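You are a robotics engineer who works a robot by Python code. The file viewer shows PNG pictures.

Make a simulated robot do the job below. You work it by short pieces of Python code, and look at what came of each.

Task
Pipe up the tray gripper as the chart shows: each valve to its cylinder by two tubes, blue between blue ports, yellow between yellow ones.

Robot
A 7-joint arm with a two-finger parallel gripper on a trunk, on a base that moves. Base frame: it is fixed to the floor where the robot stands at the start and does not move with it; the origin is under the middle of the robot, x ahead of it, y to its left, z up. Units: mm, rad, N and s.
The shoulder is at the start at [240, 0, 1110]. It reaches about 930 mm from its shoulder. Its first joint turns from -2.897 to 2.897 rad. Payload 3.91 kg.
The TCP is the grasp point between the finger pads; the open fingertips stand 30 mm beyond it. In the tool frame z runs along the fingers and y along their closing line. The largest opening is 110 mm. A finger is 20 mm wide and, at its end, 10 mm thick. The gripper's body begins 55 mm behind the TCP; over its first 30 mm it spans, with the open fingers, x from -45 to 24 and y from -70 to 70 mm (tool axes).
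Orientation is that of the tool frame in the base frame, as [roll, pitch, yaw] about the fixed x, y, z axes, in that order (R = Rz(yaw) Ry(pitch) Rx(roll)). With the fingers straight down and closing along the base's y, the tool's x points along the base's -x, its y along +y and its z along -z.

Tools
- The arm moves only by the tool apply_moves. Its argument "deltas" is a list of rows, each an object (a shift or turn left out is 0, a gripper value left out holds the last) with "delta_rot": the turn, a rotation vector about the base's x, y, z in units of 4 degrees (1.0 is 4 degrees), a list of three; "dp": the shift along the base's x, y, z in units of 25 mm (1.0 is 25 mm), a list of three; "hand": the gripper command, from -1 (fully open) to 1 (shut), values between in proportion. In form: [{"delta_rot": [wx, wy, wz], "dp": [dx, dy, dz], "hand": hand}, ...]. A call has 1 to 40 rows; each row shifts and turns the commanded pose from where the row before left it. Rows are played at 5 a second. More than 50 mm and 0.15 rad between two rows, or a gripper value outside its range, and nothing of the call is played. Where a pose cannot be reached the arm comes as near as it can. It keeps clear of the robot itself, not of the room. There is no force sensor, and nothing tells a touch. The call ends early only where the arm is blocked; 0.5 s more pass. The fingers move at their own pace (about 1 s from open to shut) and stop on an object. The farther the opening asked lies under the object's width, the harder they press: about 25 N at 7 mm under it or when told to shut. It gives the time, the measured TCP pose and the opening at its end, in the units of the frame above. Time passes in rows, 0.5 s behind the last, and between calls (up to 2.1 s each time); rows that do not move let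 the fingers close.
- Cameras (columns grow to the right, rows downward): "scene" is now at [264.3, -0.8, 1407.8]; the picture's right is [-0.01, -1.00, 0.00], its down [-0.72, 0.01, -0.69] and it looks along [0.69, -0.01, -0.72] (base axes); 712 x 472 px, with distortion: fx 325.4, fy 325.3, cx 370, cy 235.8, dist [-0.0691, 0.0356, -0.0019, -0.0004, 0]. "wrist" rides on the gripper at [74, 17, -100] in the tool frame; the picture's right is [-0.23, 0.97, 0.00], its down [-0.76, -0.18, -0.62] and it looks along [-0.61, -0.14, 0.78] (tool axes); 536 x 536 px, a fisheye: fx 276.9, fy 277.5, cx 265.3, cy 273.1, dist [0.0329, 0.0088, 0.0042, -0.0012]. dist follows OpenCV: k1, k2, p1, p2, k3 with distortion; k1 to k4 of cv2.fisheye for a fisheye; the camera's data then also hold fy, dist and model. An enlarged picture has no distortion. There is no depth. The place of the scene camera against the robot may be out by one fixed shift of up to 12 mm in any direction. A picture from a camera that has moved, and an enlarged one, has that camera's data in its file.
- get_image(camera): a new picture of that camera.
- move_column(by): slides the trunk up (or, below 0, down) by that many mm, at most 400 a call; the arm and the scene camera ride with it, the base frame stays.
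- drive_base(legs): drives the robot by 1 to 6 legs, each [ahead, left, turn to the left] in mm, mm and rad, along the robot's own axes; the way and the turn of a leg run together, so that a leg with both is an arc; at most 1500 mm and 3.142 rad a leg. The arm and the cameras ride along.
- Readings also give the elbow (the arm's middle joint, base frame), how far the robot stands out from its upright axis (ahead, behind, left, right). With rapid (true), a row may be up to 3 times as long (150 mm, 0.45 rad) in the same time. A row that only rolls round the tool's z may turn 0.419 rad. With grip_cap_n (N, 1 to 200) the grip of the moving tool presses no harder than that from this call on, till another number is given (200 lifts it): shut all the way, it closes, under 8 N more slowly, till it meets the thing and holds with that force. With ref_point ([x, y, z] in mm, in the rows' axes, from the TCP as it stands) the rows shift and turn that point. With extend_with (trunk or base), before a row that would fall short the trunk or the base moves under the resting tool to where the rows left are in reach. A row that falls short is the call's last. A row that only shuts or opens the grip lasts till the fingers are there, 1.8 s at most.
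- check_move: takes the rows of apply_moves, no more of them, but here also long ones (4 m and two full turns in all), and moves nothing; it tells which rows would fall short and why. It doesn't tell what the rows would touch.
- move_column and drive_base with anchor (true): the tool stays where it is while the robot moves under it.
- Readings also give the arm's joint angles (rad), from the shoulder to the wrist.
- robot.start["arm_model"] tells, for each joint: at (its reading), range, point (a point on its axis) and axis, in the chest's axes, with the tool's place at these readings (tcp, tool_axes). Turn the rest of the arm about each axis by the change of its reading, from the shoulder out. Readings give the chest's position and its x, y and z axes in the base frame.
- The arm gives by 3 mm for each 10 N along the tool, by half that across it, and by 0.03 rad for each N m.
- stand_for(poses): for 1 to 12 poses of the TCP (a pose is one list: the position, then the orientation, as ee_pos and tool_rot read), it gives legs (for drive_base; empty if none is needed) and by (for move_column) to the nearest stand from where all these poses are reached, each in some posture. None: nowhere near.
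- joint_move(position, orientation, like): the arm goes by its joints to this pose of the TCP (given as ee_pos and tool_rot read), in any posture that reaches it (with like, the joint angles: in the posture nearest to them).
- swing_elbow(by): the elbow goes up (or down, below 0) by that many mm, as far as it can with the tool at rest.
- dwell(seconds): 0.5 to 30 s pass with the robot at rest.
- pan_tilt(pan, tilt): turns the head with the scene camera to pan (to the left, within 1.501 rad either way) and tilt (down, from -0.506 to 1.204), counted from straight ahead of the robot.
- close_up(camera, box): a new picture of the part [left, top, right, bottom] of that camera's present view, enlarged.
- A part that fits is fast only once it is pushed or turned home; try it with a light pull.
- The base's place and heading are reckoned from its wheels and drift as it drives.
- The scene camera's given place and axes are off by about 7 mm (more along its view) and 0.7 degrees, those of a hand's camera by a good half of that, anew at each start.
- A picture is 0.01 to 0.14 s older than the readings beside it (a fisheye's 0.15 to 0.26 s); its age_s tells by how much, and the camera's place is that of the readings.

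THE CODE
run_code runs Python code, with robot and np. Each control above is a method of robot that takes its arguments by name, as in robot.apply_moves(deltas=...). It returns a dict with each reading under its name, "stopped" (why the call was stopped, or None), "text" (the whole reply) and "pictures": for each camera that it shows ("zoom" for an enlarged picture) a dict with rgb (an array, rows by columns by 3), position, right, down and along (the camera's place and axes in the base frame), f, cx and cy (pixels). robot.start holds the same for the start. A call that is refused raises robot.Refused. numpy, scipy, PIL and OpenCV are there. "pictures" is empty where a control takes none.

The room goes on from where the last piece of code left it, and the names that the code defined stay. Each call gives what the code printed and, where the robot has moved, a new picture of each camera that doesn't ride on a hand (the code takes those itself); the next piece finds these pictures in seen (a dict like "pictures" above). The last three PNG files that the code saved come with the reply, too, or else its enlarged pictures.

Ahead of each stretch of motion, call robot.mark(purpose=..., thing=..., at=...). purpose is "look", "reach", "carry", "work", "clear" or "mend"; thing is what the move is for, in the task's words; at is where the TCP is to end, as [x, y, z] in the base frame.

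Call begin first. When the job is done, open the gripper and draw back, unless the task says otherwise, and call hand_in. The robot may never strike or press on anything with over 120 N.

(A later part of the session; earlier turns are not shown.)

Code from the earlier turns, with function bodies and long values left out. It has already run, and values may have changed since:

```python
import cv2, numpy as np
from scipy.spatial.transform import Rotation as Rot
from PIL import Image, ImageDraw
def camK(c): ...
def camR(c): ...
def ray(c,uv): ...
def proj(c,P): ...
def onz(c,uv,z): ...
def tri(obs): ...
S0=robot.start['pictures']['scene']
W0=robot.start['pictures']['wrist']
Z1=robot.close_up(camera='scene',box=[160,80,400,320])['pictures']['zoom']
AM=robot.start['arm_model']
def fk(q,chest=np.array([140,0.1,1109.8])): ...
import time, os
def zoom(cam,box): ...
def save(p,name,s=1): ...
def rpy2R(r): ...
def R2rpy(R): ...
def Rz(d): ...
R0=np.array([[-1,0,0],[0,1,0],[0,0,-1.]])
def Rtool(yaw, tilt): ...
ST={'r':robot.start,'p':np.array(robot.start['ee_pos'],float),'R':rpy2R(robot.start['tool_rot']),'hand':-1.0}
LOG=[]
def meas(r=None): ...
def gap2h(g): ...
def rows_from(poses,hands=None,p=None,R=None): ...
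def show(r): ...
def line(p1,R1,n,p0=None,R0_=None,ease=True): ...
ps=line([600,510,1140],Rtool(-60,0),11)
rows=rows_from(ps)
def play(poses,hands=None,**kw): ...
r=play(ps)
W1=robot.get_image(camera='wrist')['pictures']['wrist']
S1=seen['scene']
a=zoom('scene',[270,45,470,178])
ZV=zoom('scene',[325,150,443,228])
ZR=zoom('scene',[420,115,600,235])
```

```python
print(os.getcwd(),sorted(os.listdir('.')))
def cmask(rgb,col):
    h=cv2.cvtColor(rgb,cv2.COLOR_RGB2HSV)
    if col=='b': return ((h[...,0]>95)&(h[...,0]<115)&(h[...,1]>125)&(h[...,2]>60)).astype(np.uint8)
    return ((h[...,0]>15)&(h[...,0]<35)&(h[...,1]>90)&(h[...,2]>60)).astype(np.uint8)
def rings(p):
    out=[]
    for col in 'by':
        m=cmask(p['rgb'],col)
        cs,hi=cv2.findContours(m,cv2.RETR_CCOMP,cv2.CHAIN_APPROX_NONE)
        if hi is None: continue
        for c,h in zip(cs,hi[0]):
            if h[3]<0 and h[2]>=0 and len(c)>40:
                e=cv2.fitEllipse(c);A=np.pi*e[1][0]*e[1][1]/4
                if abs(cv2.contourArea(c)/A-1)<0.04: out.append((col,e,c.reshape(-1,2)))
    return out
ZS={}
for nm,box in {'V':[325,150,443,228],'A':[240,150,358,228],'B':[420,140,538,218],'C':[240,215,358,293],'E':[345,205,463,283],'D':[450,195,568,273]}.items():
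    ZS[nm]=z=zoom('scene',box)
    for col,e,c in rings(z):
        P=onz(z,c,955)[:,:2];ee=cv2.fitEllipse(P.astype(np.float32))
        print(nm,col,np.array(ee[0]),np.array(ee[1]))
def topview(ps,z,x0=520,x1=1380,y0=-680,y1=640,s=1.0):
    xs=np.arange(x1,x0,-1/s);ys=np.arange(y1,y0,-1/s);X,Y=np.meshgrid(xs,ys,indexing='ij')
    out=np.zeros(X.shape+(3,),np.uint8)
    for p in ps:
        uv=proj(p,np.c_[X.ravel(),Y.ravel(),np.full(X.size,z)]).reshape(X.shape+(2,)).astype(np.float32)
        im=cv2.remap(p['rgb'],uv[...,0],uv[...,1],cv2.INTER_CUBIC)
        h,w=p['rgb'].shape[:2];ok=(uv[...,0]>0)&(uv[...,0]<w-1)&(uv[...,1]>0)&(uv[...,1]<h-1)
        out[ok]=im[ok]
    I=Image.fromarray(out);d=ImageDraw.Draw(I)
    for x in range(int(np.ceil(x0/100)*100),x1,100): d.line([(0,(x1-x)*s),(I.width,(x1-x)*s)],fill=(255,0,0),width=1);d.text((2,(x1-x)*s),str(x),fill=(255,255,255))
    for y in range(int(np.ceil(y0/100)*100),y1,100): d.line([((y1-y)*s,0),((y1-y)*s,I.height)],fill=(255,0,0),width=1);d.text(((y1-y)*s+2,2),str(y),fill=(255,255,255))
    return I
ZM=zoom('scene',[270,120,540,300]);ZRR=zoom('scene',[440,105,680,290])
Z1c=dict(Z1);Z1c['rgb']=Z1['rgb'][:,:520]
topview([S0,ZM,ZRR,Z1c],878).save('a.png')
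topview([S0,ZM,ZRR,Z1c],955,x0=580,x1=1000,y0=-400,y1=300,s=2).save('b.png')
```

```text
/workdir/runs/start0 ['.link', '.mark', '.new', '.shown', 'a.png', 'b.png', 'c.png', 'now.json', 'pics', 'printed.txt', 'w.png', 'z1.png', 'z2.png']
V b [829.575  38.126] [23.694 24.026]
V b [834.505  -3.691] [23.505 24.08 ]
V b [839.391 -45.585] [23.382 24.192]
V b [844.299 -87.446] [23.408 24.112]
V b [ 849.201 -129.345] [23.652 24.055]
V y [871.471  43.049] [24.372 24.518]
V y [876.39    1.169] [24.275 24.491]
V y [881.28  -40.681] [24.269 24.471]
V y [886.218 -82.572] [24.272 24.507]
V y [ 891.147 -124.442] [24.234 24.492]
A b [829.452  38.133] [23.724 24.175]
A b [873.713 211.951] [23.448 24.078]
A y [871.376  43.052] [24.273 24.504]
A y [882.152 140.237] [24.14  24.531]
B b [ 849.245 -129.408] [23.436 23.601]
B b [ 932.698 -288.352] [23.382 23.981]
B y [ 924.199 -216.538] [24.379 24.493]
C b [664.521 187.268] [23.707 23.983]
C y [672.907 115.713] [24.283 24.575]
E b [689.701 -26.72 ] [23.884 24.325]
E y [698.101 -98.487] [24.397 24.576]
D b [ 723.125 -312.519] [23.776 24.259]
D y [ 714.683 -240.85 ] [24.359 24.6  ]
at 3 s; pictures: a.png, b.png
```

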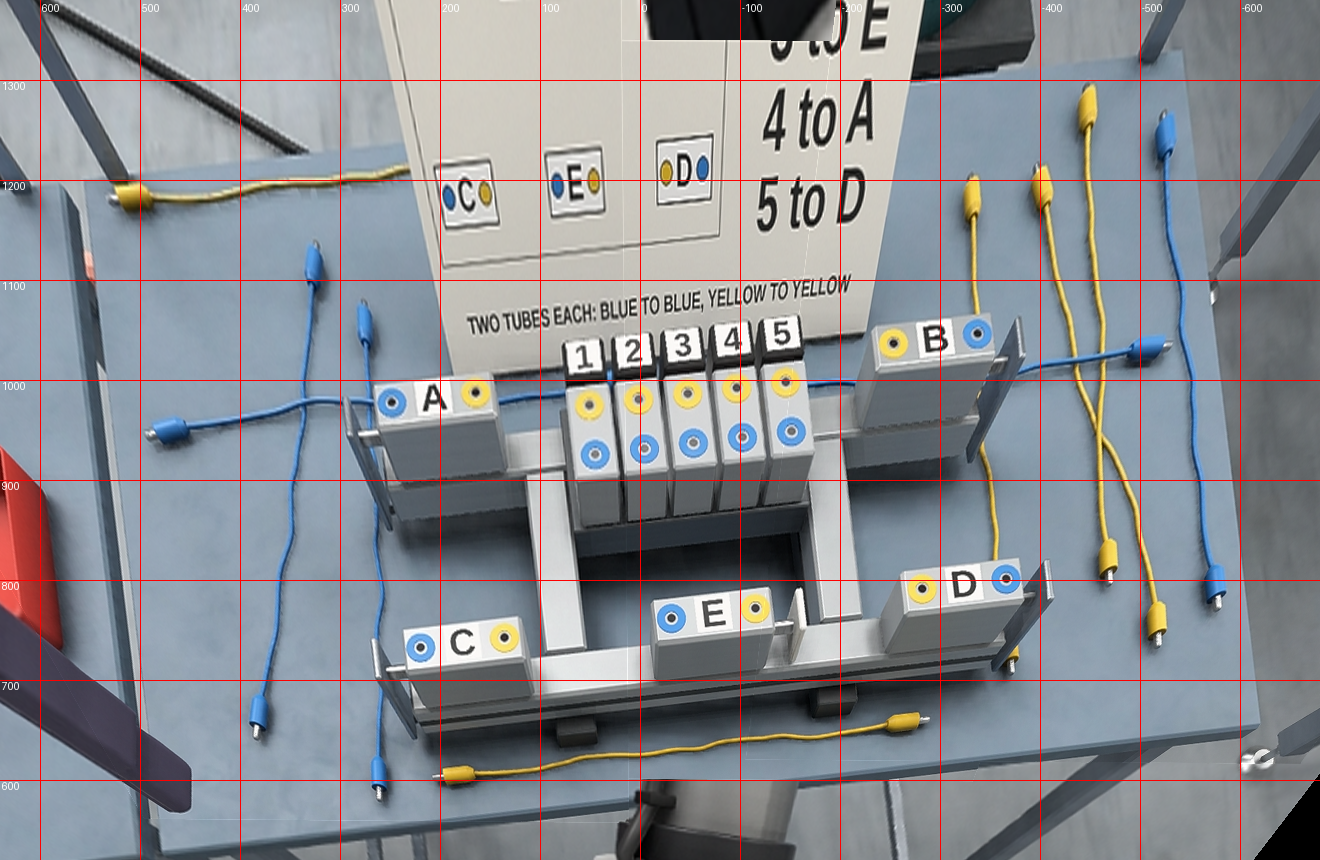

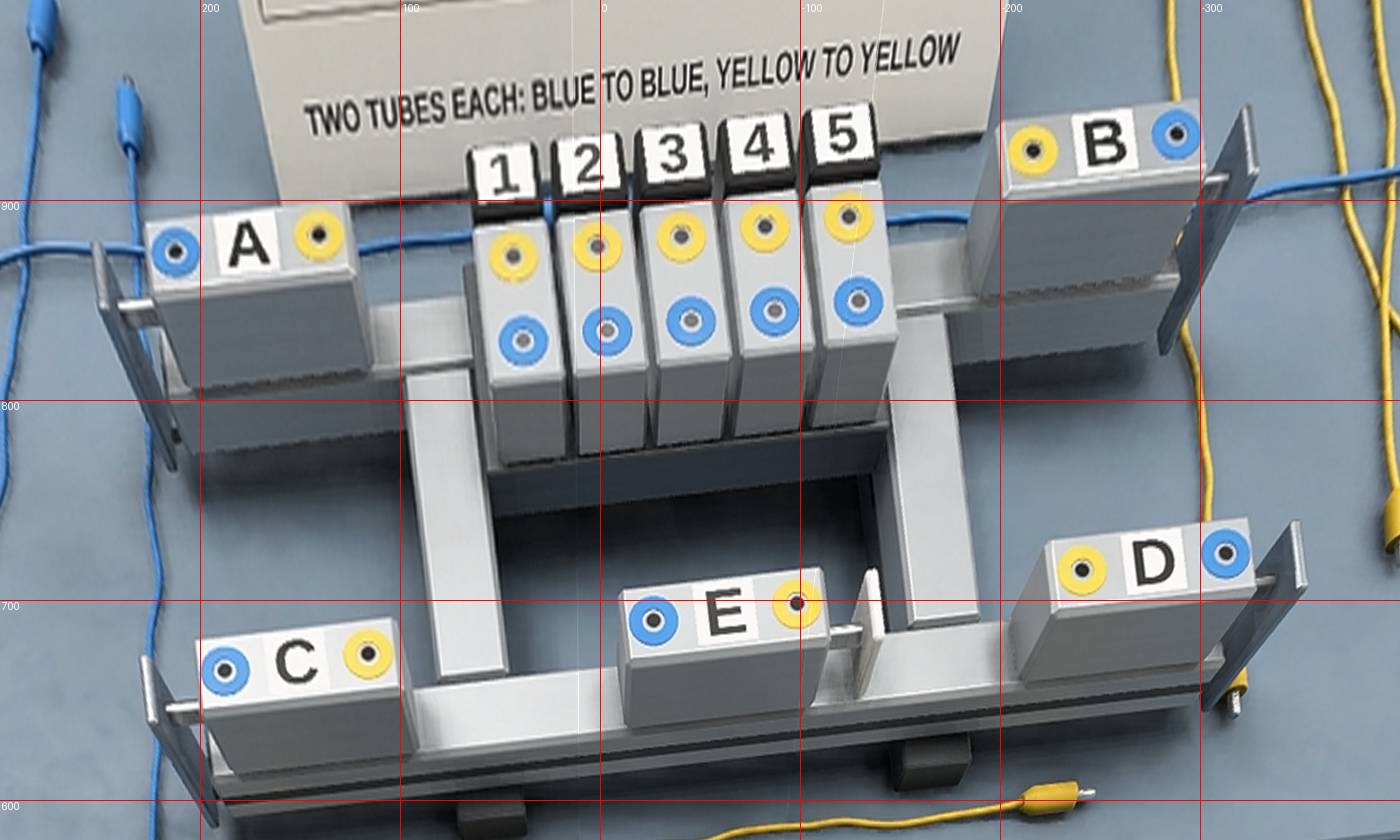

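```python
for uv in [(188,278),(293,294),(185,396),(279,420)]: print('foot',onz(W1,(uv[0]/2,uv[1]/2),0))
for uv in [(627,256),(676,243),(252,413),(997,181)]: print('tleg',onz(W0,(uv[0]/2,uv[1]/2),0))
for uv in [(222,432),(250,430),(512,393),(675,290)]: print('tleg scene',onz(S0,uv,0))
a=zoom('wrist',[0,110,200,480]);save(a,'a.png',1.7)
b=zoom('wrist',[430,200,536,306]);save(b,'b.png',1.7)
c=zoom('wrist',[200,200,320,345]);save(c,'c.png',1.7)
WZ1={'b':b,'c':c}
```

```text
foot [-159.672  170.65     0.   ]
foot [123.243 175.748   0.   ]
foot [-169.881 -155.208    0.   ]
foot [ 113.626 -166.187    0.   ]
tleg [576.096 434.397   0.   ]
tleg [564.515 551.068   0.   ]
tleg [ 716.302 -603.301    0.   ]
tleg [ 459.543 1454.691    0.   ]
tleg scene [565.405 569.44    0.   ]
tleg scene [573.11 462.11   0.  ]
tleg scene [ 700.854 -596.531    0.   ]
tleg scene [ 1198.3   -1632.548     0.   ]
at 3 s; pictures: a.png, b.png, c.png
```

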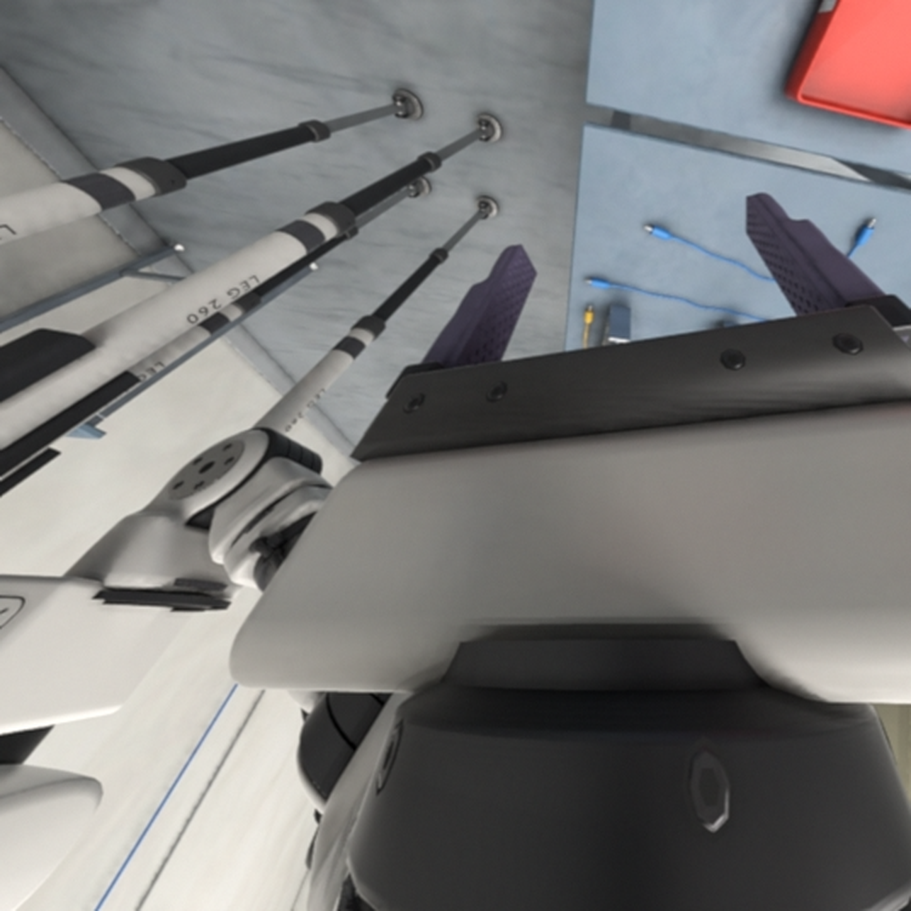

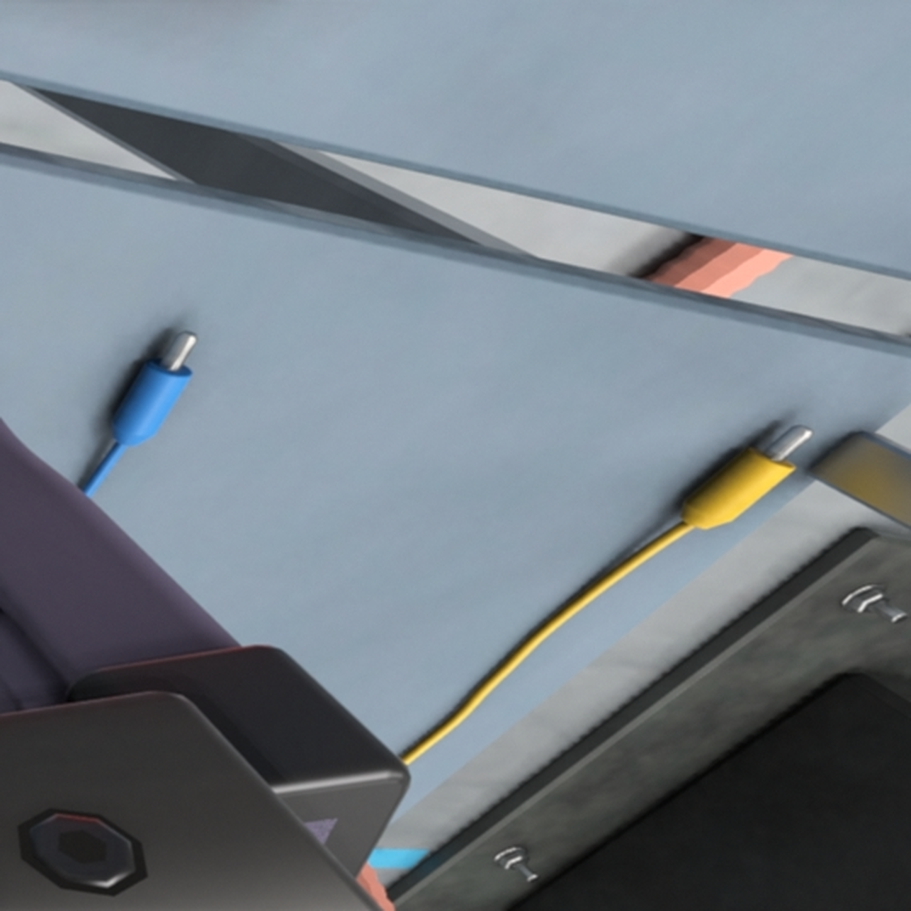

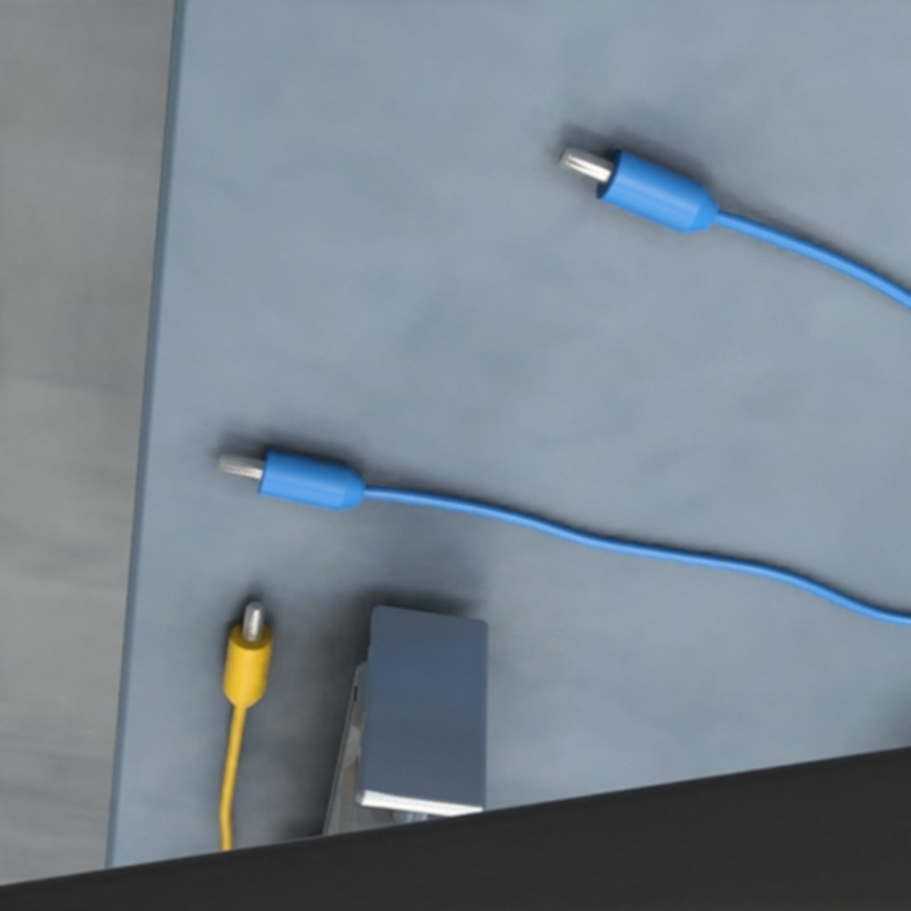

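```python
# nominal hand camera in the tool frame
def camtool(c,r):
    p,R=meas(r); return R.T@(c['position']-p), R.T@camR(c)
print(camtool(W0,robot.start)); print(camtool(W1,ST['r']))
def draw(p,name,pts=(),lines=(),s=1.7):
    im=Image.fromarray(p['rgb']);im=im.resize((int(im.width*s),int(im.height*s)),Image.LANCZOS);d=ImageDraw.Draw(im)
    for L in lines:
        col=(255,0,0)
        if isinstance(L,tuple): L,col=L
        d.line([tuple((np.array(q)+.5)*s-.5) for q in L],fill=col,width=1)
    for q in pts:
        q=(np.array(q)+.5)*s-.5;d.ellipse([q[0]-2,q[1]-2,q[0]+2,q[1]+2],outline=(0,255,0))
    if name: im.save(name)
    return im
p,R=meas()
FL=zoom('wrist',[115,225,204,314]);FR=zoom('wrist',[345,180,434,269])
for z,sg,n in [(FL,-1,'a.png'),(FR,1,'b.png')]:
    L=np.array([[10,55*sg,-10],[10,55*sg,30],[-10,55*sg,30],[-10,55*sg,-10]])@R.T+p
    draw(z,n,lines=[proj(z,L)])
    print({k:v for k,v in z.items() if k in('f','cx','cy')})
PZ=zoom('wrist',[250,190,339,279]);save(PZ,'c.png',1.7)
```

```text
(array([  73.99 ,   16.584, -100.51 ]), array([[-0.229, -0.762, -0.605],
       [ 0.974, -0.179, -0.142],
       [-0.   , -0.622,  0.783]]))
(array([ 72.738,  16.092, -99.323]), array([[-0.227, -0.761, -0.608],
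       [ 0.974, -0.176, -0.143],
       [ 0.002, -0.624,  0.781]]))
{'f': 1423.1, 'cx': 855.9, 'cy': 288.5}
{'f': 1282.3, 'cx': -378.9, 'cy': 529.4}
at 3 s; pictures: a.png, b.png, c.png
```

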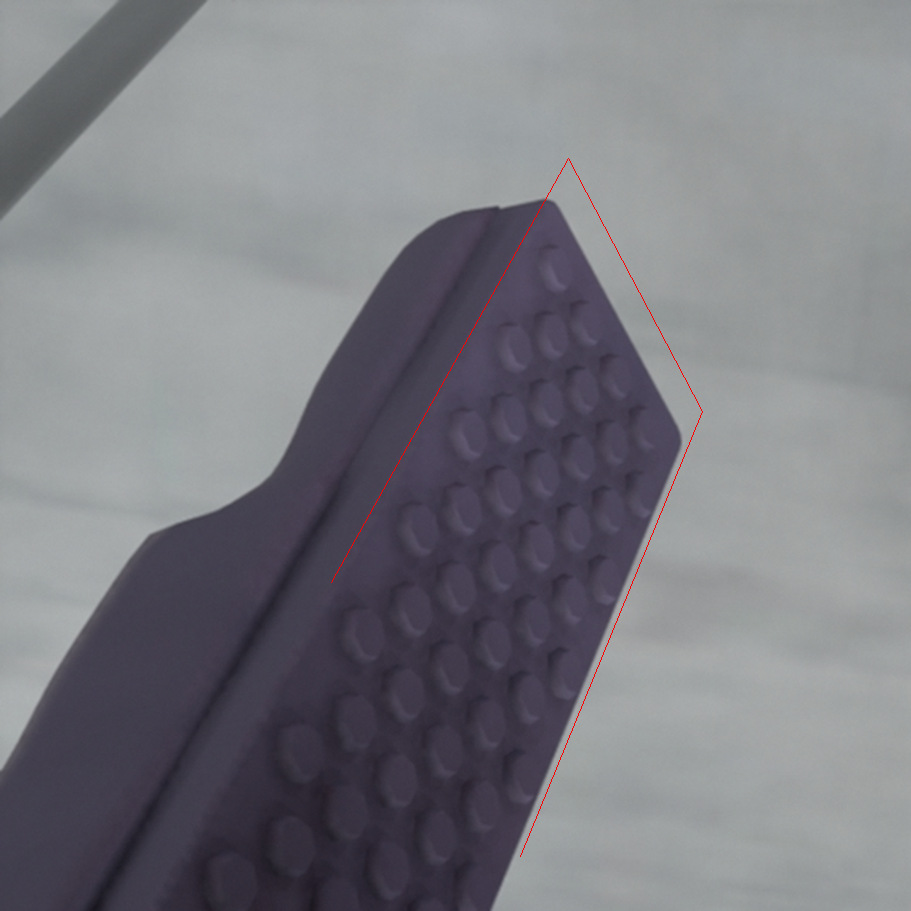

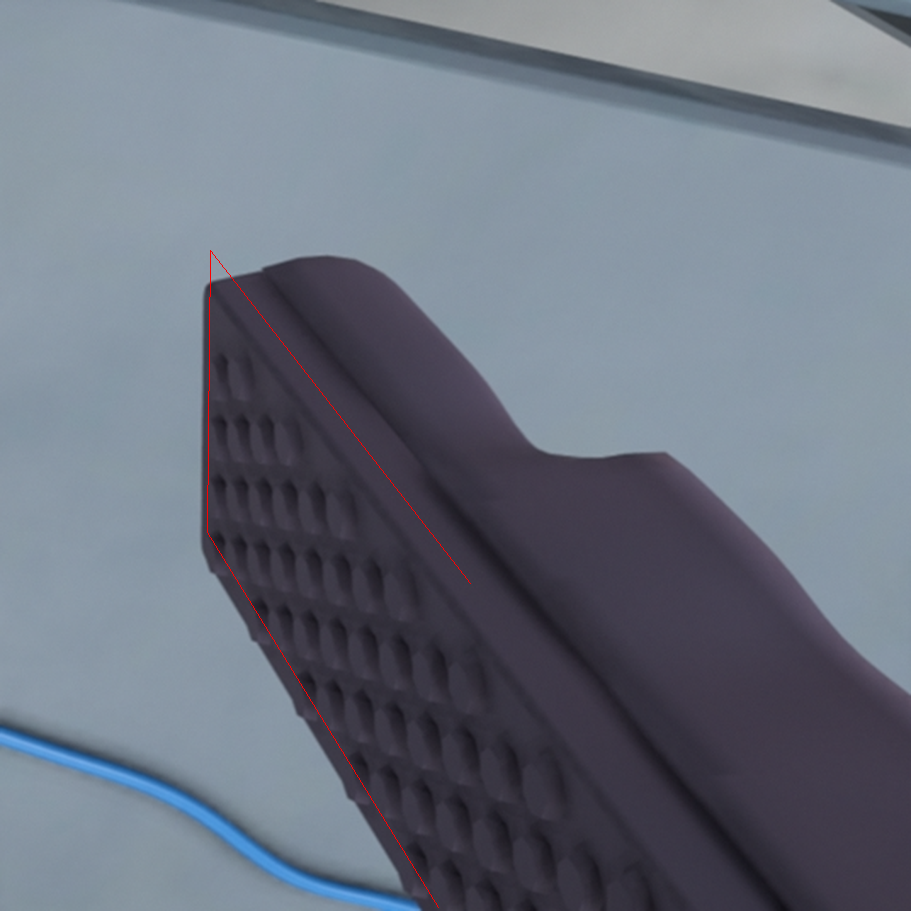

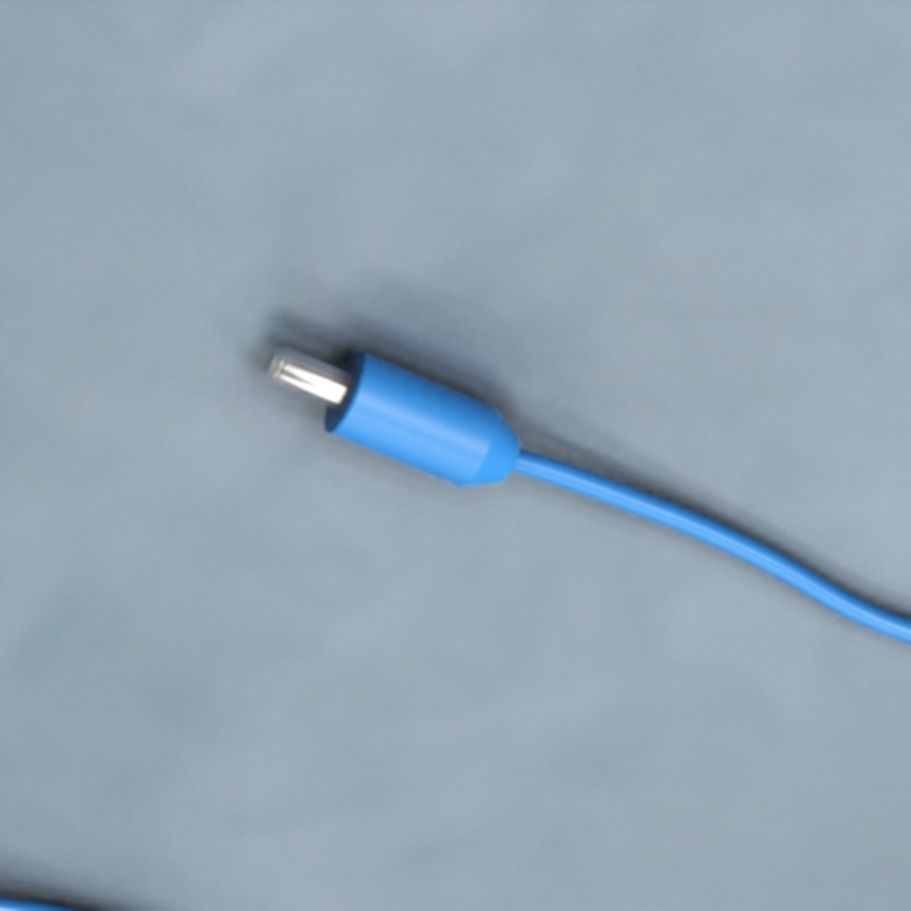

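```python
from scipy.optimize import least_squares
from scipy.ndimage import map_coordinates, gaussian_filter
from scipy.spatial import ConvexHull
DIM=dict(Rb=7.5,L1=25.,L2=31.,Rc=4.5,Rs=3.,Ls=14.)
def unit(v): v=np.array(v,float); return v/np.linalg.norm(v)
def circ(C,a,r,n=72):
    a=unit(a);e1=unit(np.cross(a,[0.1,0.2,1] if abs(a[2])<.9 else [1,0,0]));e2=np.cross(a,e1)
    t=np.linspace(0,2*np.pi,n,endpoint=False)
    return np.array(C)+r*(np.outer(np.cos(t),e1)+np.outer(np.sin(t),e2))
def bodypts(S,a,D=None):
    D=D or DIM;a=unit(a);S=np.array(S,float)
    return np.vstack([circ(S,a,D['Rb']),circ(S-a*D['L1'],a,D['Rb']),circ(S-a*D['L2'],a,D['Rc'])])
def stempts(S,a,D=None):
    D=D or DIM;a=unit(a);S=np.array(S,float)
    return np.vstack([circ(S,a,D['Rs']),circ(S+a*(D['Ls']-2),a,D['Rs']),circ(S+a*D['Ls'],a,D['Rs']*.55)])
def hull(uv):
    h=ConvexHull(uv);return uv[h.vertices],h.equations
def sdist(eq,pts): return (pts@eq[:,:2].T+eq[:,2]).max(1)
def chroma(p,col):
    k='ch'+col
    if k not in p:
        f=p['rgb'].astype(np.float32)
        p[k]=gaussian_filter(f[...,2]-f[...,0] if col=='b' else (f[...,0]+f[...,1])/2-f[...,2],0.8)
    return p[k]
def resample(poly,step):
    P=np.vstack([poly,poly[:1]]);d=np.r_[0,np.cumsum(np.linalg.norm(np.diff(P,axis=0),axis=1))]
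    s=np.arange(0,d[-1],step);Q=np.c_[np.interp(s,d,P[:,0]),np.interp(s,d,P[:,1])]
    T=np.roll(Q,-1,0)-np.roll(Q,1,0);N=np.c_[T[:,1],-T[:,0]];N/=np.linalg.norm(N,axis=1,keepdims=True)+1e-9
    if np.mean(np.sum(N*(Q-Q.mean(0)),1))<0:N=-N
    return Q,N
def edges(p,col,poly,k,step=2.,excl=None,thr=5,sign=1):
    ch=chroma(p,col);Q,N=resample(poly,step);t=np.arange(-k-1,k+1.01,0.5)
    X=Q[:,None,:]+N[:,None,:]*t[None,:,None]
    v=map_coordinates(ch,[X[...,1],X[...,0]],order=1,mode='nearest');g=sign*(v[:,:-4]-v[:,4:])/2;tg=t[2:-2]
    i=g.argmax(1);ok=(i>0)&(i<len(tg)-1);i=np.clip(i,1,len(tg)-2);r=np.arange(len(Q))
    a,b,c=g[r,i-1],g[r,i],g[r,i+1];off=tg[i]+0.25*(a-c)/np.minimum(a-2*b+c,-1e-6)
    E=Q+N*off[:,None];h,w=ch.shape
    ok&=(b>thr)&(E[:,0]>2)&(E[:,0]<w-3)&(E[:,1]>2)&(E[:,1]<h-3)
    if excl is not None:
        for eq,m in excl: ok&=sdist(eq,Q)>m
    return E[ok]
def plug_excl(p,S,a):
    a=unit(a);S=np.array(S,float)
    return [(hull(proj(p,stempts(S,a)))[1],2),(hull(proj(p,np.vstack([circ(S-a*DIM['L2'],a,2.6),circ(S-a*(DIM['L2']+8),a,3)])))[1],2)]
def azel(az,el): return np.array([np.cos(az)*np.cos(el),np.sin(az)*np.cos(el),np.sin(el)])
def fitplug(ps,col,x0,model,ks=(14,8,4,3),extra=None,excl=None,dims=None):
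    x=np.array(x0,float)
    for k in ks:
        S,a=model(x);Es=[]
        for p in ps:
            ex=plug_excl(p,S,a)+(excl(p) if excl else [])
            Es.append(edges(p,col,hull(proj(p,bodypts(S,a,dims(x) if dims else None)))[0],k,excl=ex))
        def f(x):
            S,a=model(x);B=bodypts(S,a,dims(x) if dims else None)
            r=[sdist(hull(proj(p,B))[1],E) for p,E in zip(ps,Es) if len(E)]
            if extra: r.append(extra(x))
            return np.concatenate(r)
        o=least_squares(f,x,loss='cauchy',f_scale=max(k/4,.6),diff_step=None,x_scale='jac',method='trf',max_nfev=40);x=o.x
    return x,Es,np.median(abs(o.fun))
def showplug(p,S,a,name,Es=(),s=1.7,D=None,more=()):
    cl=lambda P:np.vstack([P,P[:1]])
    return draw(p,name,pts=Es,lines=[cl(hull(proj(p,bodypts(S,a,D)))[0]),cl(hull(proj(p,stempts(S,a,D)))[0])]+list(more),s=s)
def crop(im,c,r,s=1,out=500):
    c=(np.array(c)+.5)*s;return im.crop((int(c[0]-r*s),int(c[1]-r*s),int(c[0]+r*s),int(c[1]+r*s))).resize((out,out),Image.LANCZOS)
def montage(ims,name,cols=3):
    w=max(i.width for i in ims);h=max(i.height for i in ims);rows=(len(ims)+cols-1)//cols
    M=Image.new('RGB',(w*min(cols,len(ims)),h*rows))
    for k,i in enumerate(ims):M.paste(i,((k%cols)*w,(k//cols)*h))
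    M.save(name)
ims=[]
dm=lambda x:dict(DIM,Rb=x[3],L1=x[4],L2=x[5],Rc=x[6])
for p_,col,sh,tp in [(PZ,'b',(346/1.7,392/1.7),(268/1.7,363/1.7)),(WZ1['c'],'b',(262/1.7,472/1.7),(220/1.7,463/1.7)),(WZ1['b'],'b',(168/1.7,368/1.7),(187/1.7,333/1.7))]:
    S=onz(p_,sh,880);a=onz(p_,tp,880)-S
    md=lambda x:(np.array([x[0],x[1],880]),azel(x[2],0))
    x,Es,e=fitplug([p_],col,[S[0],S[1],np.arctan2(a[1],a[0]),7.5,25,31,4.5],md,dims=dm,ks=(8,5,3,3))
    print(x,e,np.linalg.norm(a));S,a=md(x)
    ims.append(crop(showplug(p_,S,a,None,s=4,D=dm(x)),proj(p_,S-8*a),100,4))
p_=zoom('scene',[445,235,563,313]);S=onz(S1,(504,275),880);a=np.array([0.1,-1,0])
x,Es,e=fitplug([p_],'y',[S[0],S[1],np.arctan2(a[1],a[0]),7.5,25,31,4.5],md,dims=dm);print(x,e);S,a=md(x)
ims.append(crop(showplug(p_,S,a,None,s=4,D=dm(x)),proj(p_,S-8*a),100,4))
montage(ims,'a.png',2)
print(os.listdir('pics')[:50])
```

```text
[662.586 396.884   3.002   6.37   27.009  17.81   -2.095] 0.08619725556886237 12.761229641543066
[602.417 281.162  -3.125   6.205  22.662  29.247   2.507] 0.09469700519295543 11.732071769837919
[943.962 486.391   1.834   6.108  22.604  28.029   3.455] 0.10331409789213808 12.708465031324941
[ 658.387 -275.028   -1.457    6.529   23.442   28.952    4.106] 0.16864565964374378
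['011_zoom.png', '001_scene.png', '021_zoom.png', '007_zoom.json', '031_zoom.json', '024_zoom.json', '012_zoom.json', '016_wrist.json', '004_zoom.png', '033_zoom.png', '022_zoom.json', '008_zoom.png', '000_scene.png', '003_zoom.json', '017_scene.json', '005_zoom.png', '023_zoom.png', '014_scene.json', '022_zoom.png', '000_wrist.json', '018_zoom.png', '000_scene.json', '012_zoom.png', '011_zoom.json', '007_zoom.png', '010_zoom.json', '029_zoom.png', '034_zoom.json', '008_zoom.json', '009_zoom.png', '030_zoom.json', '027_zoom.json', '014_scene.png', '025_zoom.json', '033_zoom.json', '000_wrist.png', '026_zoom.json', '035_zoom.png', '017_scene.png', '002_wrist.png', '027_zoom.png', '020_zoom.png', '035_zoom.json', '032_zoom.json', '032_zoom.png', '023_zoom.json', '018_zoom.json', '002_wrist.json', '029_zoom.json', '030_zoom.png']
at 3 s; pictures: a.png
```

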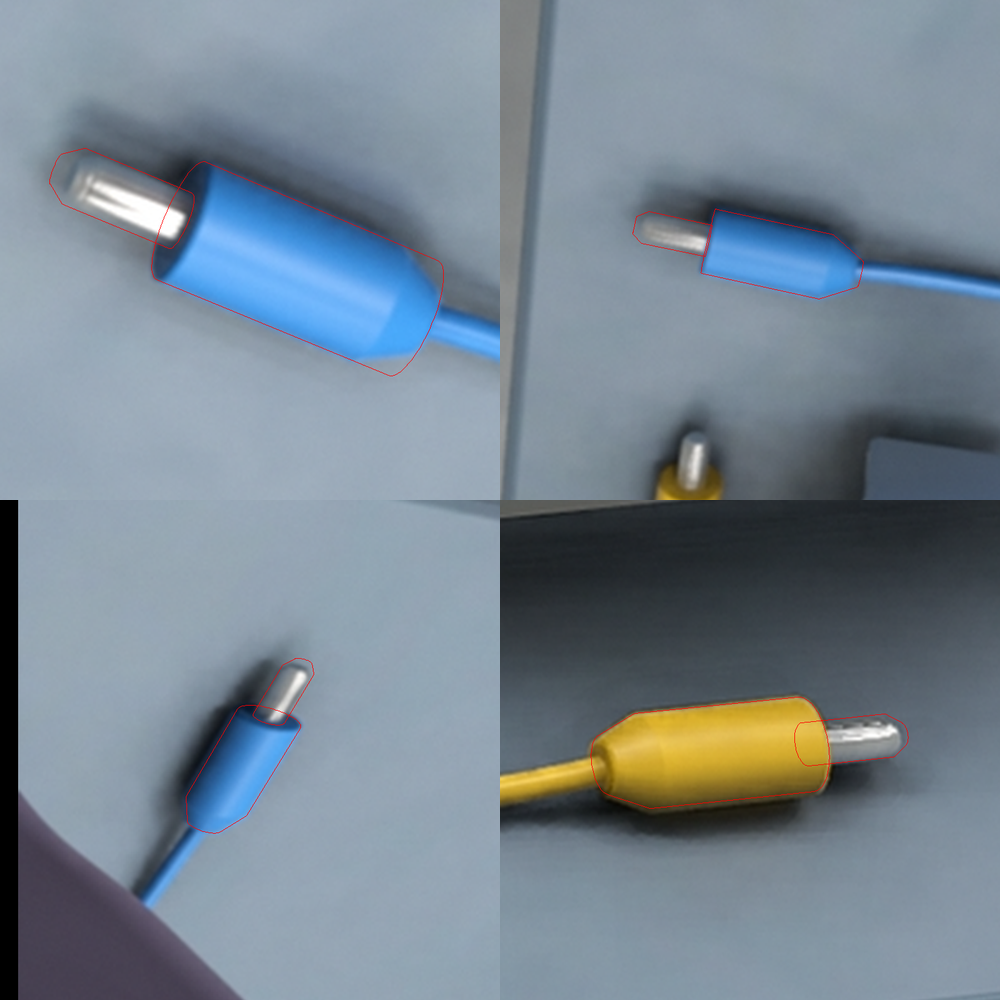

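```python
import json,glob
def loadpic(n):
    f=glob.glob('pics/%03d_*.json'%n)[0];d=json.load(open(f))
    d={k:(np.array(v) if isinstance(v,list) else v) for k,v in d.items()}
    d['rgb']=np.array(Image.open(f[:-5]+'.png').convert('RGB'));return d
for n in range(3,14):
    d=loadpic(n);print(n,{k:v for k,v in d.items() if k in('f','cx','cy','position')})
print(open('pics/011_zoom.json').read())
```

```text
3 {'position': array([ 264.3,   -0.8, 1407.8]), 'f': 626.0, 'cx': 534.4, 'cy': 307.5}
4 {'position': array([ 264.3,   -0.8, 1407.8]), 'f': 649.3, 'cx': -4.1, 'cy': 299.1}
5 {'position': array([ 264.3,   -0.8, 1407.8]), 'f': 626.0, 'cx': 534.4, 'cy': 307.5}
6 {'position': array([ 336.9,  266.9, 1298.2]), 'f': 814.7, 'cx': 700.5, 'cy': 205.2}
7 {'position': array([ 264.3,   -0.8, 1407.8]), 'f': 932.9, 'cx': 1095.9, 'cy': 193.1}
8 {'position': array([ 264.3,   -0.8, 1407.8]), 'f': 1919.4, 'cx': 930.3, 'cy': 7.2}
9 {'position': array([ 264.3,   -0.8, 1407.8]), 'f': 1893.7, 'cx': 1161.3, 'cy': 603.0}
10 {'position': array([ 264.3,   -0.8, 1407.8]), 'f': 1867.4, 'cx': -636.5, 'cy': 716.8}
11 {'position': array([ 264.3,   -0.8, 1407.8]), 'f': 1496.2, 'cx': -563.8, 'cy': 334.0}
12 {'position': array([ 264.3,   -0.8, 1407.8]), 'f': 649.3, 'cx': -4.1, 'cy': 299.1}
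Traceback (most recent call last):
  File "code12", line 8, in <module>
    d=loadpic(n);print(n,{k:v for k,v in d.items() if k in('f','cx','cy','position')})
  File "code12", line 4, in loadpic
    f=glob.glob('pics/%03d_*.json'%n)[0];d=json.load(open(f))
      ~~~~~~~~~~~~~~~~~~~~~~~~~~~~~~~^^^
IndexError: list index out of range
at 3 s; pictures: none, as the robot has not moved
```

```python
DIM.update(Rb=6.5,L1=23.4,L2=29.,Rc=3.9,Rs=2.7,Ls=13.)
P7,P8,P9,P10,P11=[loadpic(n) for n in (7,8,9,10,11)]
def fit_lying(p,col,sh,tp,z=878,ks=(8,5,3,3)):
    S=onz(p,sh,z);a=onz(p,tp,z)-S
    md=lambda x:(np.array([x[0],x[1],z]),azel(x[2],0))
    x,Es,e=fitplug([p],col,[S[0],S[1],np.arctan2(a[1],a[0])],md,ks=ks)
    S,a=md(x);return S,a,e
W1y=zoom('wrist',[190,260,279,349]);W1l=zoom('wrist',[410,200,499,289])
obs={}
def addp(nm,key,p,col,sh,tp):
    S,a,e=fit_lying(p,col,sh,tp);C=S-12*a
    obs.setdefault(nm,[]).append((key,p,proj(p,C)));print(nm,key,C,round(np.degrees(np.arctan2(a[1],a[0])),1),round(e,2))
    return crop(showplug(p,S,a,None,s=3),proj(p,C),70,3,300)
ims=[addp('L1n','s',P7,'b',(812/1.5,479/1.5),(798/1.5,503/1.5)),
addp('L1n','w1',PZ,'b',(346/1.7,392/1.7),(268/1.7,363/1.7)),
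addp('L2n','s',P8,'b',(145/1.5,635/1.5),(128/1.5,690/1.5)),
addp('L2n','w1',WZ1['c'],'b',(262/1.7,472/1.7),(220/1.7,463/1.7)),
addp('Yfl','s',P8,'y',(465/1.5,588/1.5),(410/1.5,593/1.5)),
addp('Yfl','w1',WZ1['c'],'y',(252/1.7,637/1.7),(254/1.7,604/1.7)),
addp('L3l','s',P9,'b',(112/1.5,499/1.5),(68/1.5,505/1.5)),
addp('L3l','w1',WZ1['b'],'b',(168/1.7,368/1.7),(187/1.7,333/1.7)),
addp('Ybl','s',P9,'y',(262/1.5,91/1.5),(228/1.5,93/1.5)),
addp('Ybl','w1',WZ1['b'],'y',(772/1.7,458/1.7),(808/1.7,430/1.7))]
montage(ims,'a.png',4)
# rings and plugs in the first wrist picture
for col,e,c in rings({'rgb':cv2.resize(W0['rgb'],None,fx=4,fy=4,interpolation=cv2.INTER_CUBIC)}): print(col,(np.array(e[0])+.5)/4-.5)
P6=loadpic(6)
for col,e,c in rings(P6): print('P6',col,e)
```

```text
L1n s [666.542 381.49  878.   ] 173.3 0.23
L1n w1 [673.9   394.337 878.   ] 172.1 0.31
L2n s [604.759 261.493 878.   ] -179.0 0.58
L2n w1 [612.901 279.706 878.   ] -179.2 0.46
Yfl s [605.361 182.883 878.   ] 96.7 0.51
Yfl w1 [613.538 204.138 878.   ] 95.9 0.55
L3l s [949.508 470.111 878.   ] 105.5 0.21
L3l w1 [948.657 475.669 878.   ] 104.9 0.58
Ybl s [1182.018  506.699  878.   ] 96.4 0.12
Ybl w1 [1174.02   505.923  878.   ] 93.2 0.36
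y [224.891 309.368]
P6 b ((386.1357727050781, 366.7896423339844), (20.660764694213867, 35.354129791259766), 104.28547668457031)
at 3 s; pictures: a.png
```

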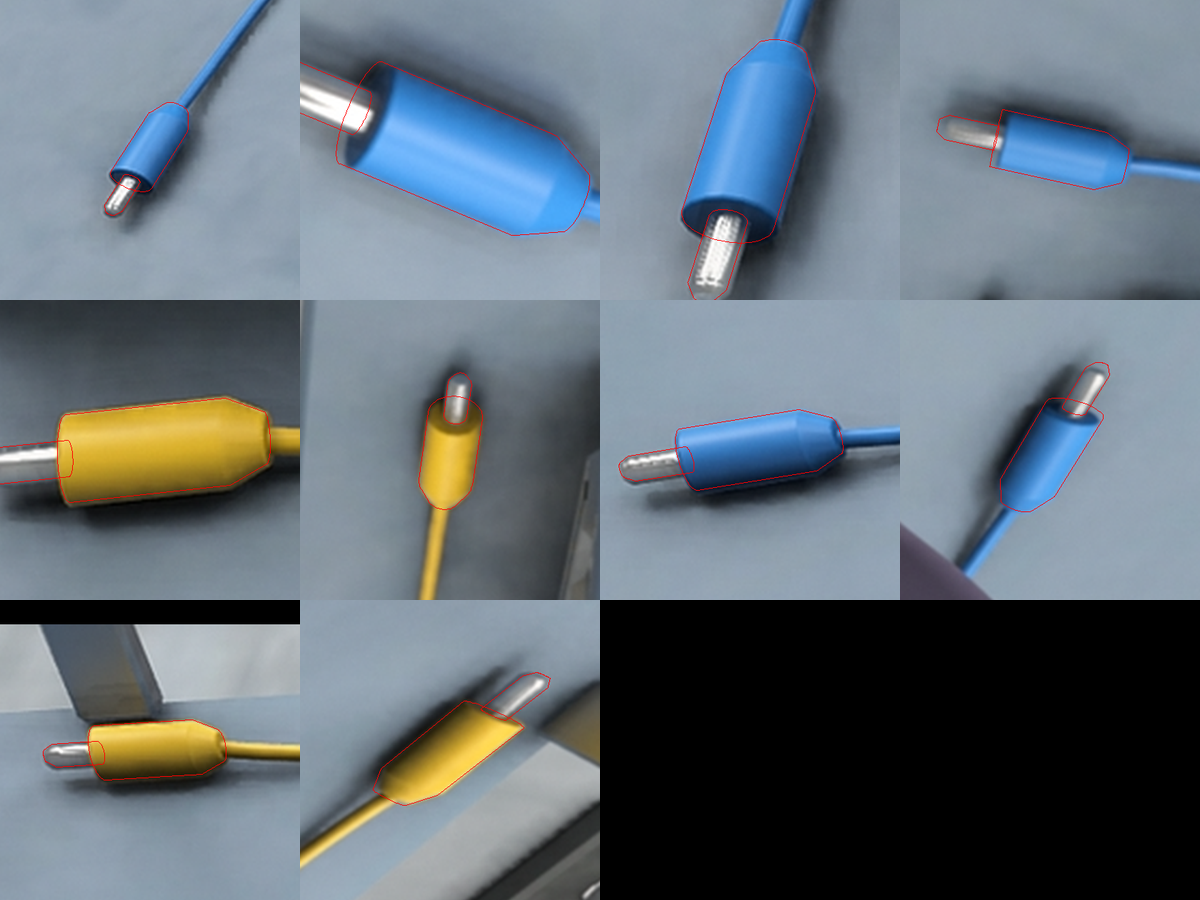

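```python
def upsample(p,box,s):
    l,t,r,b=box;q={k:v for k,v in p.items() if not k.startswith('ch')}
    q['rgb']=cv2.resize(p['rgb'][t:b,l:r],None,fx=s,fy=s,interpolation=cv2.INTER_CUBIC)
    q['f']=p['f']*s;q['fy']=p.get('fy',p['f'])*s;q['cx']=(p['cx']-l+.5)*s-.5;q['cy']=(p['cy']-t+.5)*s-.5;return q
U0=upsample(W0,[200,210,400,340],4)
tu=lambda x,y:((x/2-200)*4,(y/2-210)*4)
ims=[addp('L1n','w0',U0,'b',tu(721,503),tu(722,490)),addp('L2n','w0',U0,'b',tu(589,473),tu(587,462)),addp('Yfl','w0',U0,'y',tu(522,496),tu(535,492))]
montage(ims,'a.png',3)
# frame layout (u ahead, v left) about port 3y
PORT={}
for i in range(5): PORT['%dy'%(i+1)]=(0,84-42*i);PORT['%db'%(i+1)]=(-42,84-42*i)
PORT.update(Ab=(22,252),Ay=(22,180),By=(22,-180),Bb=(22,-252),Cb=(-188,252),Cy=(-188,180),Eb=(-188,36),Ey=(-188,-36),Dy=(-188,-180),Db=(-188,-252))
def fpos(F,uv,dz=0):
    c,s=np.cos(F[3]),np.sin(F[3]);return np.array([F[0]+c*uv[0]-s*uv[1],F[1]+s*uv[0]+c*uv[1],F[2]+dz])
F0=np.array([881.3,-40.7,955,np.radians(6.7)])
pobs=[]
for nm,z in ZS.items():
    for col,e,c in rings(z):
        P=onz(z,c,955)[:,:2];ee=np.array(cv2.fitEllipse(P.astype(np.float32))[0])
        k=min(PORT,key=lambda k:np.linalg.norm(fpos(F0,PORT[k])[:2]-ee))
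        pobs.append((k,'s',z,proj(z,[ee[0],ee[1],955])))
        d=Rz(-6.7)[:2,:2]@(ee-F0[:2]);print(k,d.round(1),end='; ')
pobs+=[('Cy','w0',W0,np.array([224.9,309.4])),('Cb','w0',W0,np.array([261.7,299.8])),('Eb','w0',P6,np.array([386.1,366.8]))]
def corr(c,x):
    q=dict(c);R=camR(c);q['position']=np.array(c['position'])+R@x[:3];R2=R@Rot.from_rotvec(x[3:6]).as_matrix()
    q['right'],q['down'],q['along']=R2.T;return q
Rc_nom=(camtool(W0,robot.start)[1]+camtool(W1,ST['r'])[1])/2;u_,s_,v_=np.linalg.svd(Rc_nom);Rc_nom=u_@v_;pc_nom=np.array([74,17,-100.])
def toolcam(c,x):
    q={k:v for k,v in c.items()};q['position']=pc_nom;q['right'],q['down'],q['along']=Rc_nom.T;return corr(q,x)
fobs=[(FL,(1,-1),(552/1.7,197/1.7)),(FL,(-1,-1),(684/1.7,437/1.7)),(FR,(1,1),(204/1.7,283/1.7)),(FR,(-1,1),(201/1.7,550/1.7))]
names=list(obs)
def res(x):
    sc,hc,F,zt,fw=x[:6],x[6:12],x[12:16],x[16],x[17];n0,n1=x[18:24],x[24:30];PP=x[30:].reshape(-1,2)
    cc=lambda key,p: corr(p,sc) if key=='s' else corr(corr(p,hc),n0 if key=='w0' else n1)
    r=[]
    for k,key,p,uv in pobs: r+=list((proj(cc(key,p),fpos(F,PORT[k]))-uv)/p['f']/(0.0007 if key=='s' else 0.0015))
    for nm,P in zip(names,PP):
        for key,p,uv in obs[nm]: r+=list((proj(cc(key,p),[P[0],P[1],zt])-uv)/p['f']/0.0015)
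    for p,(sx,sy),uv in fobs: r+=list((proj(toolcam(p,hc),[sx*fw,sy*54.95,30])-uv)/p['f']/0.003)
    r+=list(sc[:3]/8)+list(sc[3:]/0.009)+list(hc[:3]/3)+list(hc[3:]/0.006)+[(fw-9.5)/.5]
    for n in(n0,n1): r+=list(n[:3]/.6)+list(n[3:]/.002)
    return np.array(r)
x0=np.r_[np.zeros(12),F0,875,9.5,np.zeros(12),np.concatenate([onz(obs[n][0][1],obs[n][0][2],878)[:2] for n in names])]
o=least_squares(res,x0,x_scale='jac');x=o.x;sd=np.sqrt(np.diag(np.linalg.inv(o.jac.T@o.jac)))
print('\ncost',o.cost,len(o.fun));print('sc',x[:6],sd[:6]);print('hc',x[6:12],sd[6:12]);print('F',x[12:16],sd[12:16]);print('zplug',x[16],sd[16],'fw',x[17]);print(dict(zip(names,x[30:].reshape(-1,2))));print(o.fun.round(1))
SC,HC,F=x[:6].copy(),x[6:12].copy(),x[12:16].copy();ZP=x[16]
```

```text
L1n w0 [658.2  375.68 878.  ] 175.9 0.46
L2n w0 [600.795 259.459 878.   ] -177.9 0.69
Yfl w0 [603.312 185.762 878.   ] 97.4 0.79
1b [-42.2  84.3]; 2b [-42.2  42.2]; 3b [-42.2   0. ]; 4b [-42.2 -42.1]; 5b [-42.2 -84.3]; 1y [ 0.  84.3]; 2y [ 0.  42.2]; 3y [-0.  0.]; 4y [ -0.  -42.2]; 5y [  0.  -84.3]; 1b [-42.3  84.3]; Ab [ 21.9 251.8]; 1y [-0.1 84.3]; Ay [ 22.  179.6]; 5b [-42.2 -84.4]; Bb [  22.2 -252. ]; By [  22.1 -179.6]; Cb [-188.7  251.7]; Cy [-188.7  179.7]; Eb [-188.7   36.2]; Ey [-188.7  -36. ]; Db [-188.8 -251.5]; Dy [-188.8 -179.3]; 
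cost 24.331184252854328 111
sc [ 2.964  2.596 14.127 -0.004  0.004  0.002] [2.164 2.375 1.58  0.002 0.003 0.003]
hc [ 0.057 -1.446  2.432 -0.003  0.    -0.001] [0.581 0.713 0.582 0.005 0.003 0.003]
F [887.407 -46.782 940.741   0.113] [1.833 1.715 1.923 0.004]
zplug 855.873055100356 2.601844525995093 fw 9.511493983838745
{'L1n': array([679.081, 382.116]), 'L2n': array([616.139, 260.12 ]), 'Yfl': array([617.55 , 181.424]), 'L3l': array([967.607, 470.106]), 'Ybl': array([1202.78 ,  503.613])}
[ 0.7 -0.   0.5  0.   0.   0.  -0.3  0.1 -0.7  0.1  0.6 -0.   0.3  0.   0.   0.  -0.3  0.1 -0.6  0.1  0.7 -0.2 -0.5 -0.2  0.6 -0.1 -0.8 -0.1 -0.8  0.1 -0.
  0.1  0.5  0.   0.1 -0.  -0.3 -0.1  0.6 -0.  -0.3 -0.  -0.4 -0.2  0.3 -0.3  1.3 -0.1  0.3  0.5 -2.1 -1.6 -0.5  1.  -0.8  0.5  0.9  2.   0.3  1.1  0.3  1.
  0.9  0.  -0.6  0.1  1.1 -0.3 -1.1 -0.6  0.2 -0.5 -0.1 -0.2  1.4 -0.7 -0.2 -1.   0.1 -0.3 -0.1 -0.3 -0.1  0.2 -0.1  0.3  0.4  0.3  1.8 -0.4  0.4  0.2  0.
 -0.5  0.8 -0.5  0.1 -0.1  0.   0.2  0.2 -0.5 -0.3  0.1  2.1 -0.  -0.   0.5  0.   0.  -2.4]
at 3 s; pictures: a.png
```

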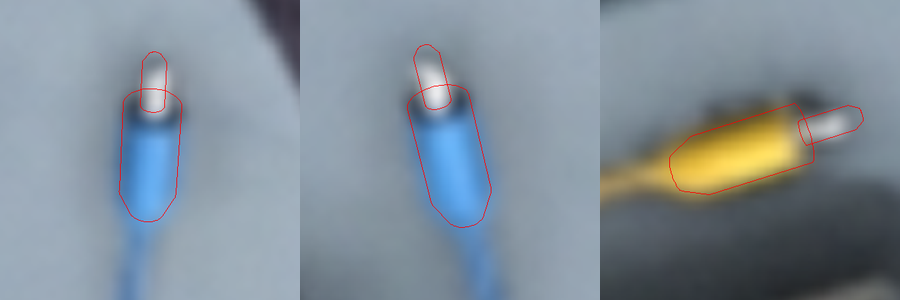

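```python
for i in range(5): PORT['%dy'%(i+1)]=(0,84.3-42.15*i);PORT['%db'%(i+1)]=(-42.2,84.3-42.15*i)
PORT.update(Ab=(22,251.8),Ay=(22,179.6),By=(22,-179.6),Bb=(22,-251.8),Cb=(-188.7,251.7),Cy=(-188.7,179.6),Eb=(-188.7,36.05),Ey=(-188.7,-36.05),Dy=(-188.7,-179.6),Db=(-188.7,-251.7))
QR=np.array(AM['range']);_AP=np.array(AM['point'],float);_AA=np.array([unit(a) for a in AM['axis']]);_AT=np.array(AM['at']);_TC=np.array(AM['tcp'],float);_TA=np.array(AM['tool_axes']).T
_u,_s,_v=np.linalg.svd(_TA);_TA=_u@_v
def rod(a,t):
    K=np.array([[0,-a[2],a[1]],[a[2],0,-a[0]],[-a[1],a[0],0]]);return np.eye(3)+np.sin(t)*K+(1-np.cos(t))*K@K
def fk(q,ch):
    R=ch[1].copy();t=ch[0].copy();pts=np.zeros((7,3));axs=np.zeros((7,3))
    for i in range(7):
        pts[i]=R@_AP[i]+t;axs[i]=R@_AA[i];Ri=rod(_AA[i],q[i]-_AT[i]);t=R@(_AP[i]-Ri@_AP[i])+t;R=R@Ri
    return R@_TC+t,R@_TA,pts,axs
def chest(r=None):
    r=r or ST['r'];return (np.array(r['chest position'],float),np.array(r['chest axes'],float).T)
def chest_at(x,y,h=0,z=1110): return (np.array([x+137*np.cos(h),y+137*np.sin(h),z]),Rz(np.degrees(h)))
def ikstep(q,p1,R1,ch,it=12,w=None):
    q=q.copy()
    for _ in range(it):
        p,R,pts,axs=fk(q,ch);e=np.r_[(p1-p)/300,Rot.from_matrix(R1@R.T).as_rotvec()]
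        if np.linalg.norm(e)<2e-4:break
        J=np.vstack([np.cross(axs,p-pts).T/300,axs.T]);W=np.ones(7)
        for _k in range(3):
            Jw=J*W;dq=W*(Jw.T@np.linalg.solve(Jw@Jw.T+1e-4*np.eye(6),e))
            bad=((q+dq<QR[:,0])&(dq<0)|(q+dq>QR[:,1])&(dq>0))&(W>0)
            if not bad.any():break
            W[bad]=0
        m=abs(dq).max()
        if m>.2:dq*=.2/m
        q=np.clip(q+dq,QR[:,0],QR[:,1])
    p,R,pts,axs=fk(q,ch)
    return q,np.linalg.norm(p1-p)+300*np.linalg.norm(Rot.from_matrix(R1@R.T).as_rotvec()),pts
def simq(q,poses,ch,verbose=False):
    q=np.array(q,float);Q=[];E=[]
    for p1,R1 in poses:
        q,e,pts=ikstep(q,np.array(p1,float),R1,ch);Q.append(q);E.append(e)
        if verbose:print(q.round(2),round(e,1),pts[3].round())
    return np.array(Q),np.array(E)
Q,E=simq(robot.start['joint angles'],ps,chest(robot.start));print(Q[-1],ST['r']['joint angles'])
print(fk(ST['r']['joint angles'],chest())[0],ST['r']['ee_pos'],R2rpy(fk(ST['r']['joint angles'],chest())[1]))
```

```text
[-0.426  2.03  -1.658  0.991 -1.137  1.749 -0.659] [-0.428, 1.99, -1.59, 0.984, -1.206, 1.789, -0.646]
[ 600.472  510.336 1139.168] [601.1, 510.0, 1139.6] [-3.138  0.005  2.093]
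at 3 s; pictures: none, as the robot has not moved
```

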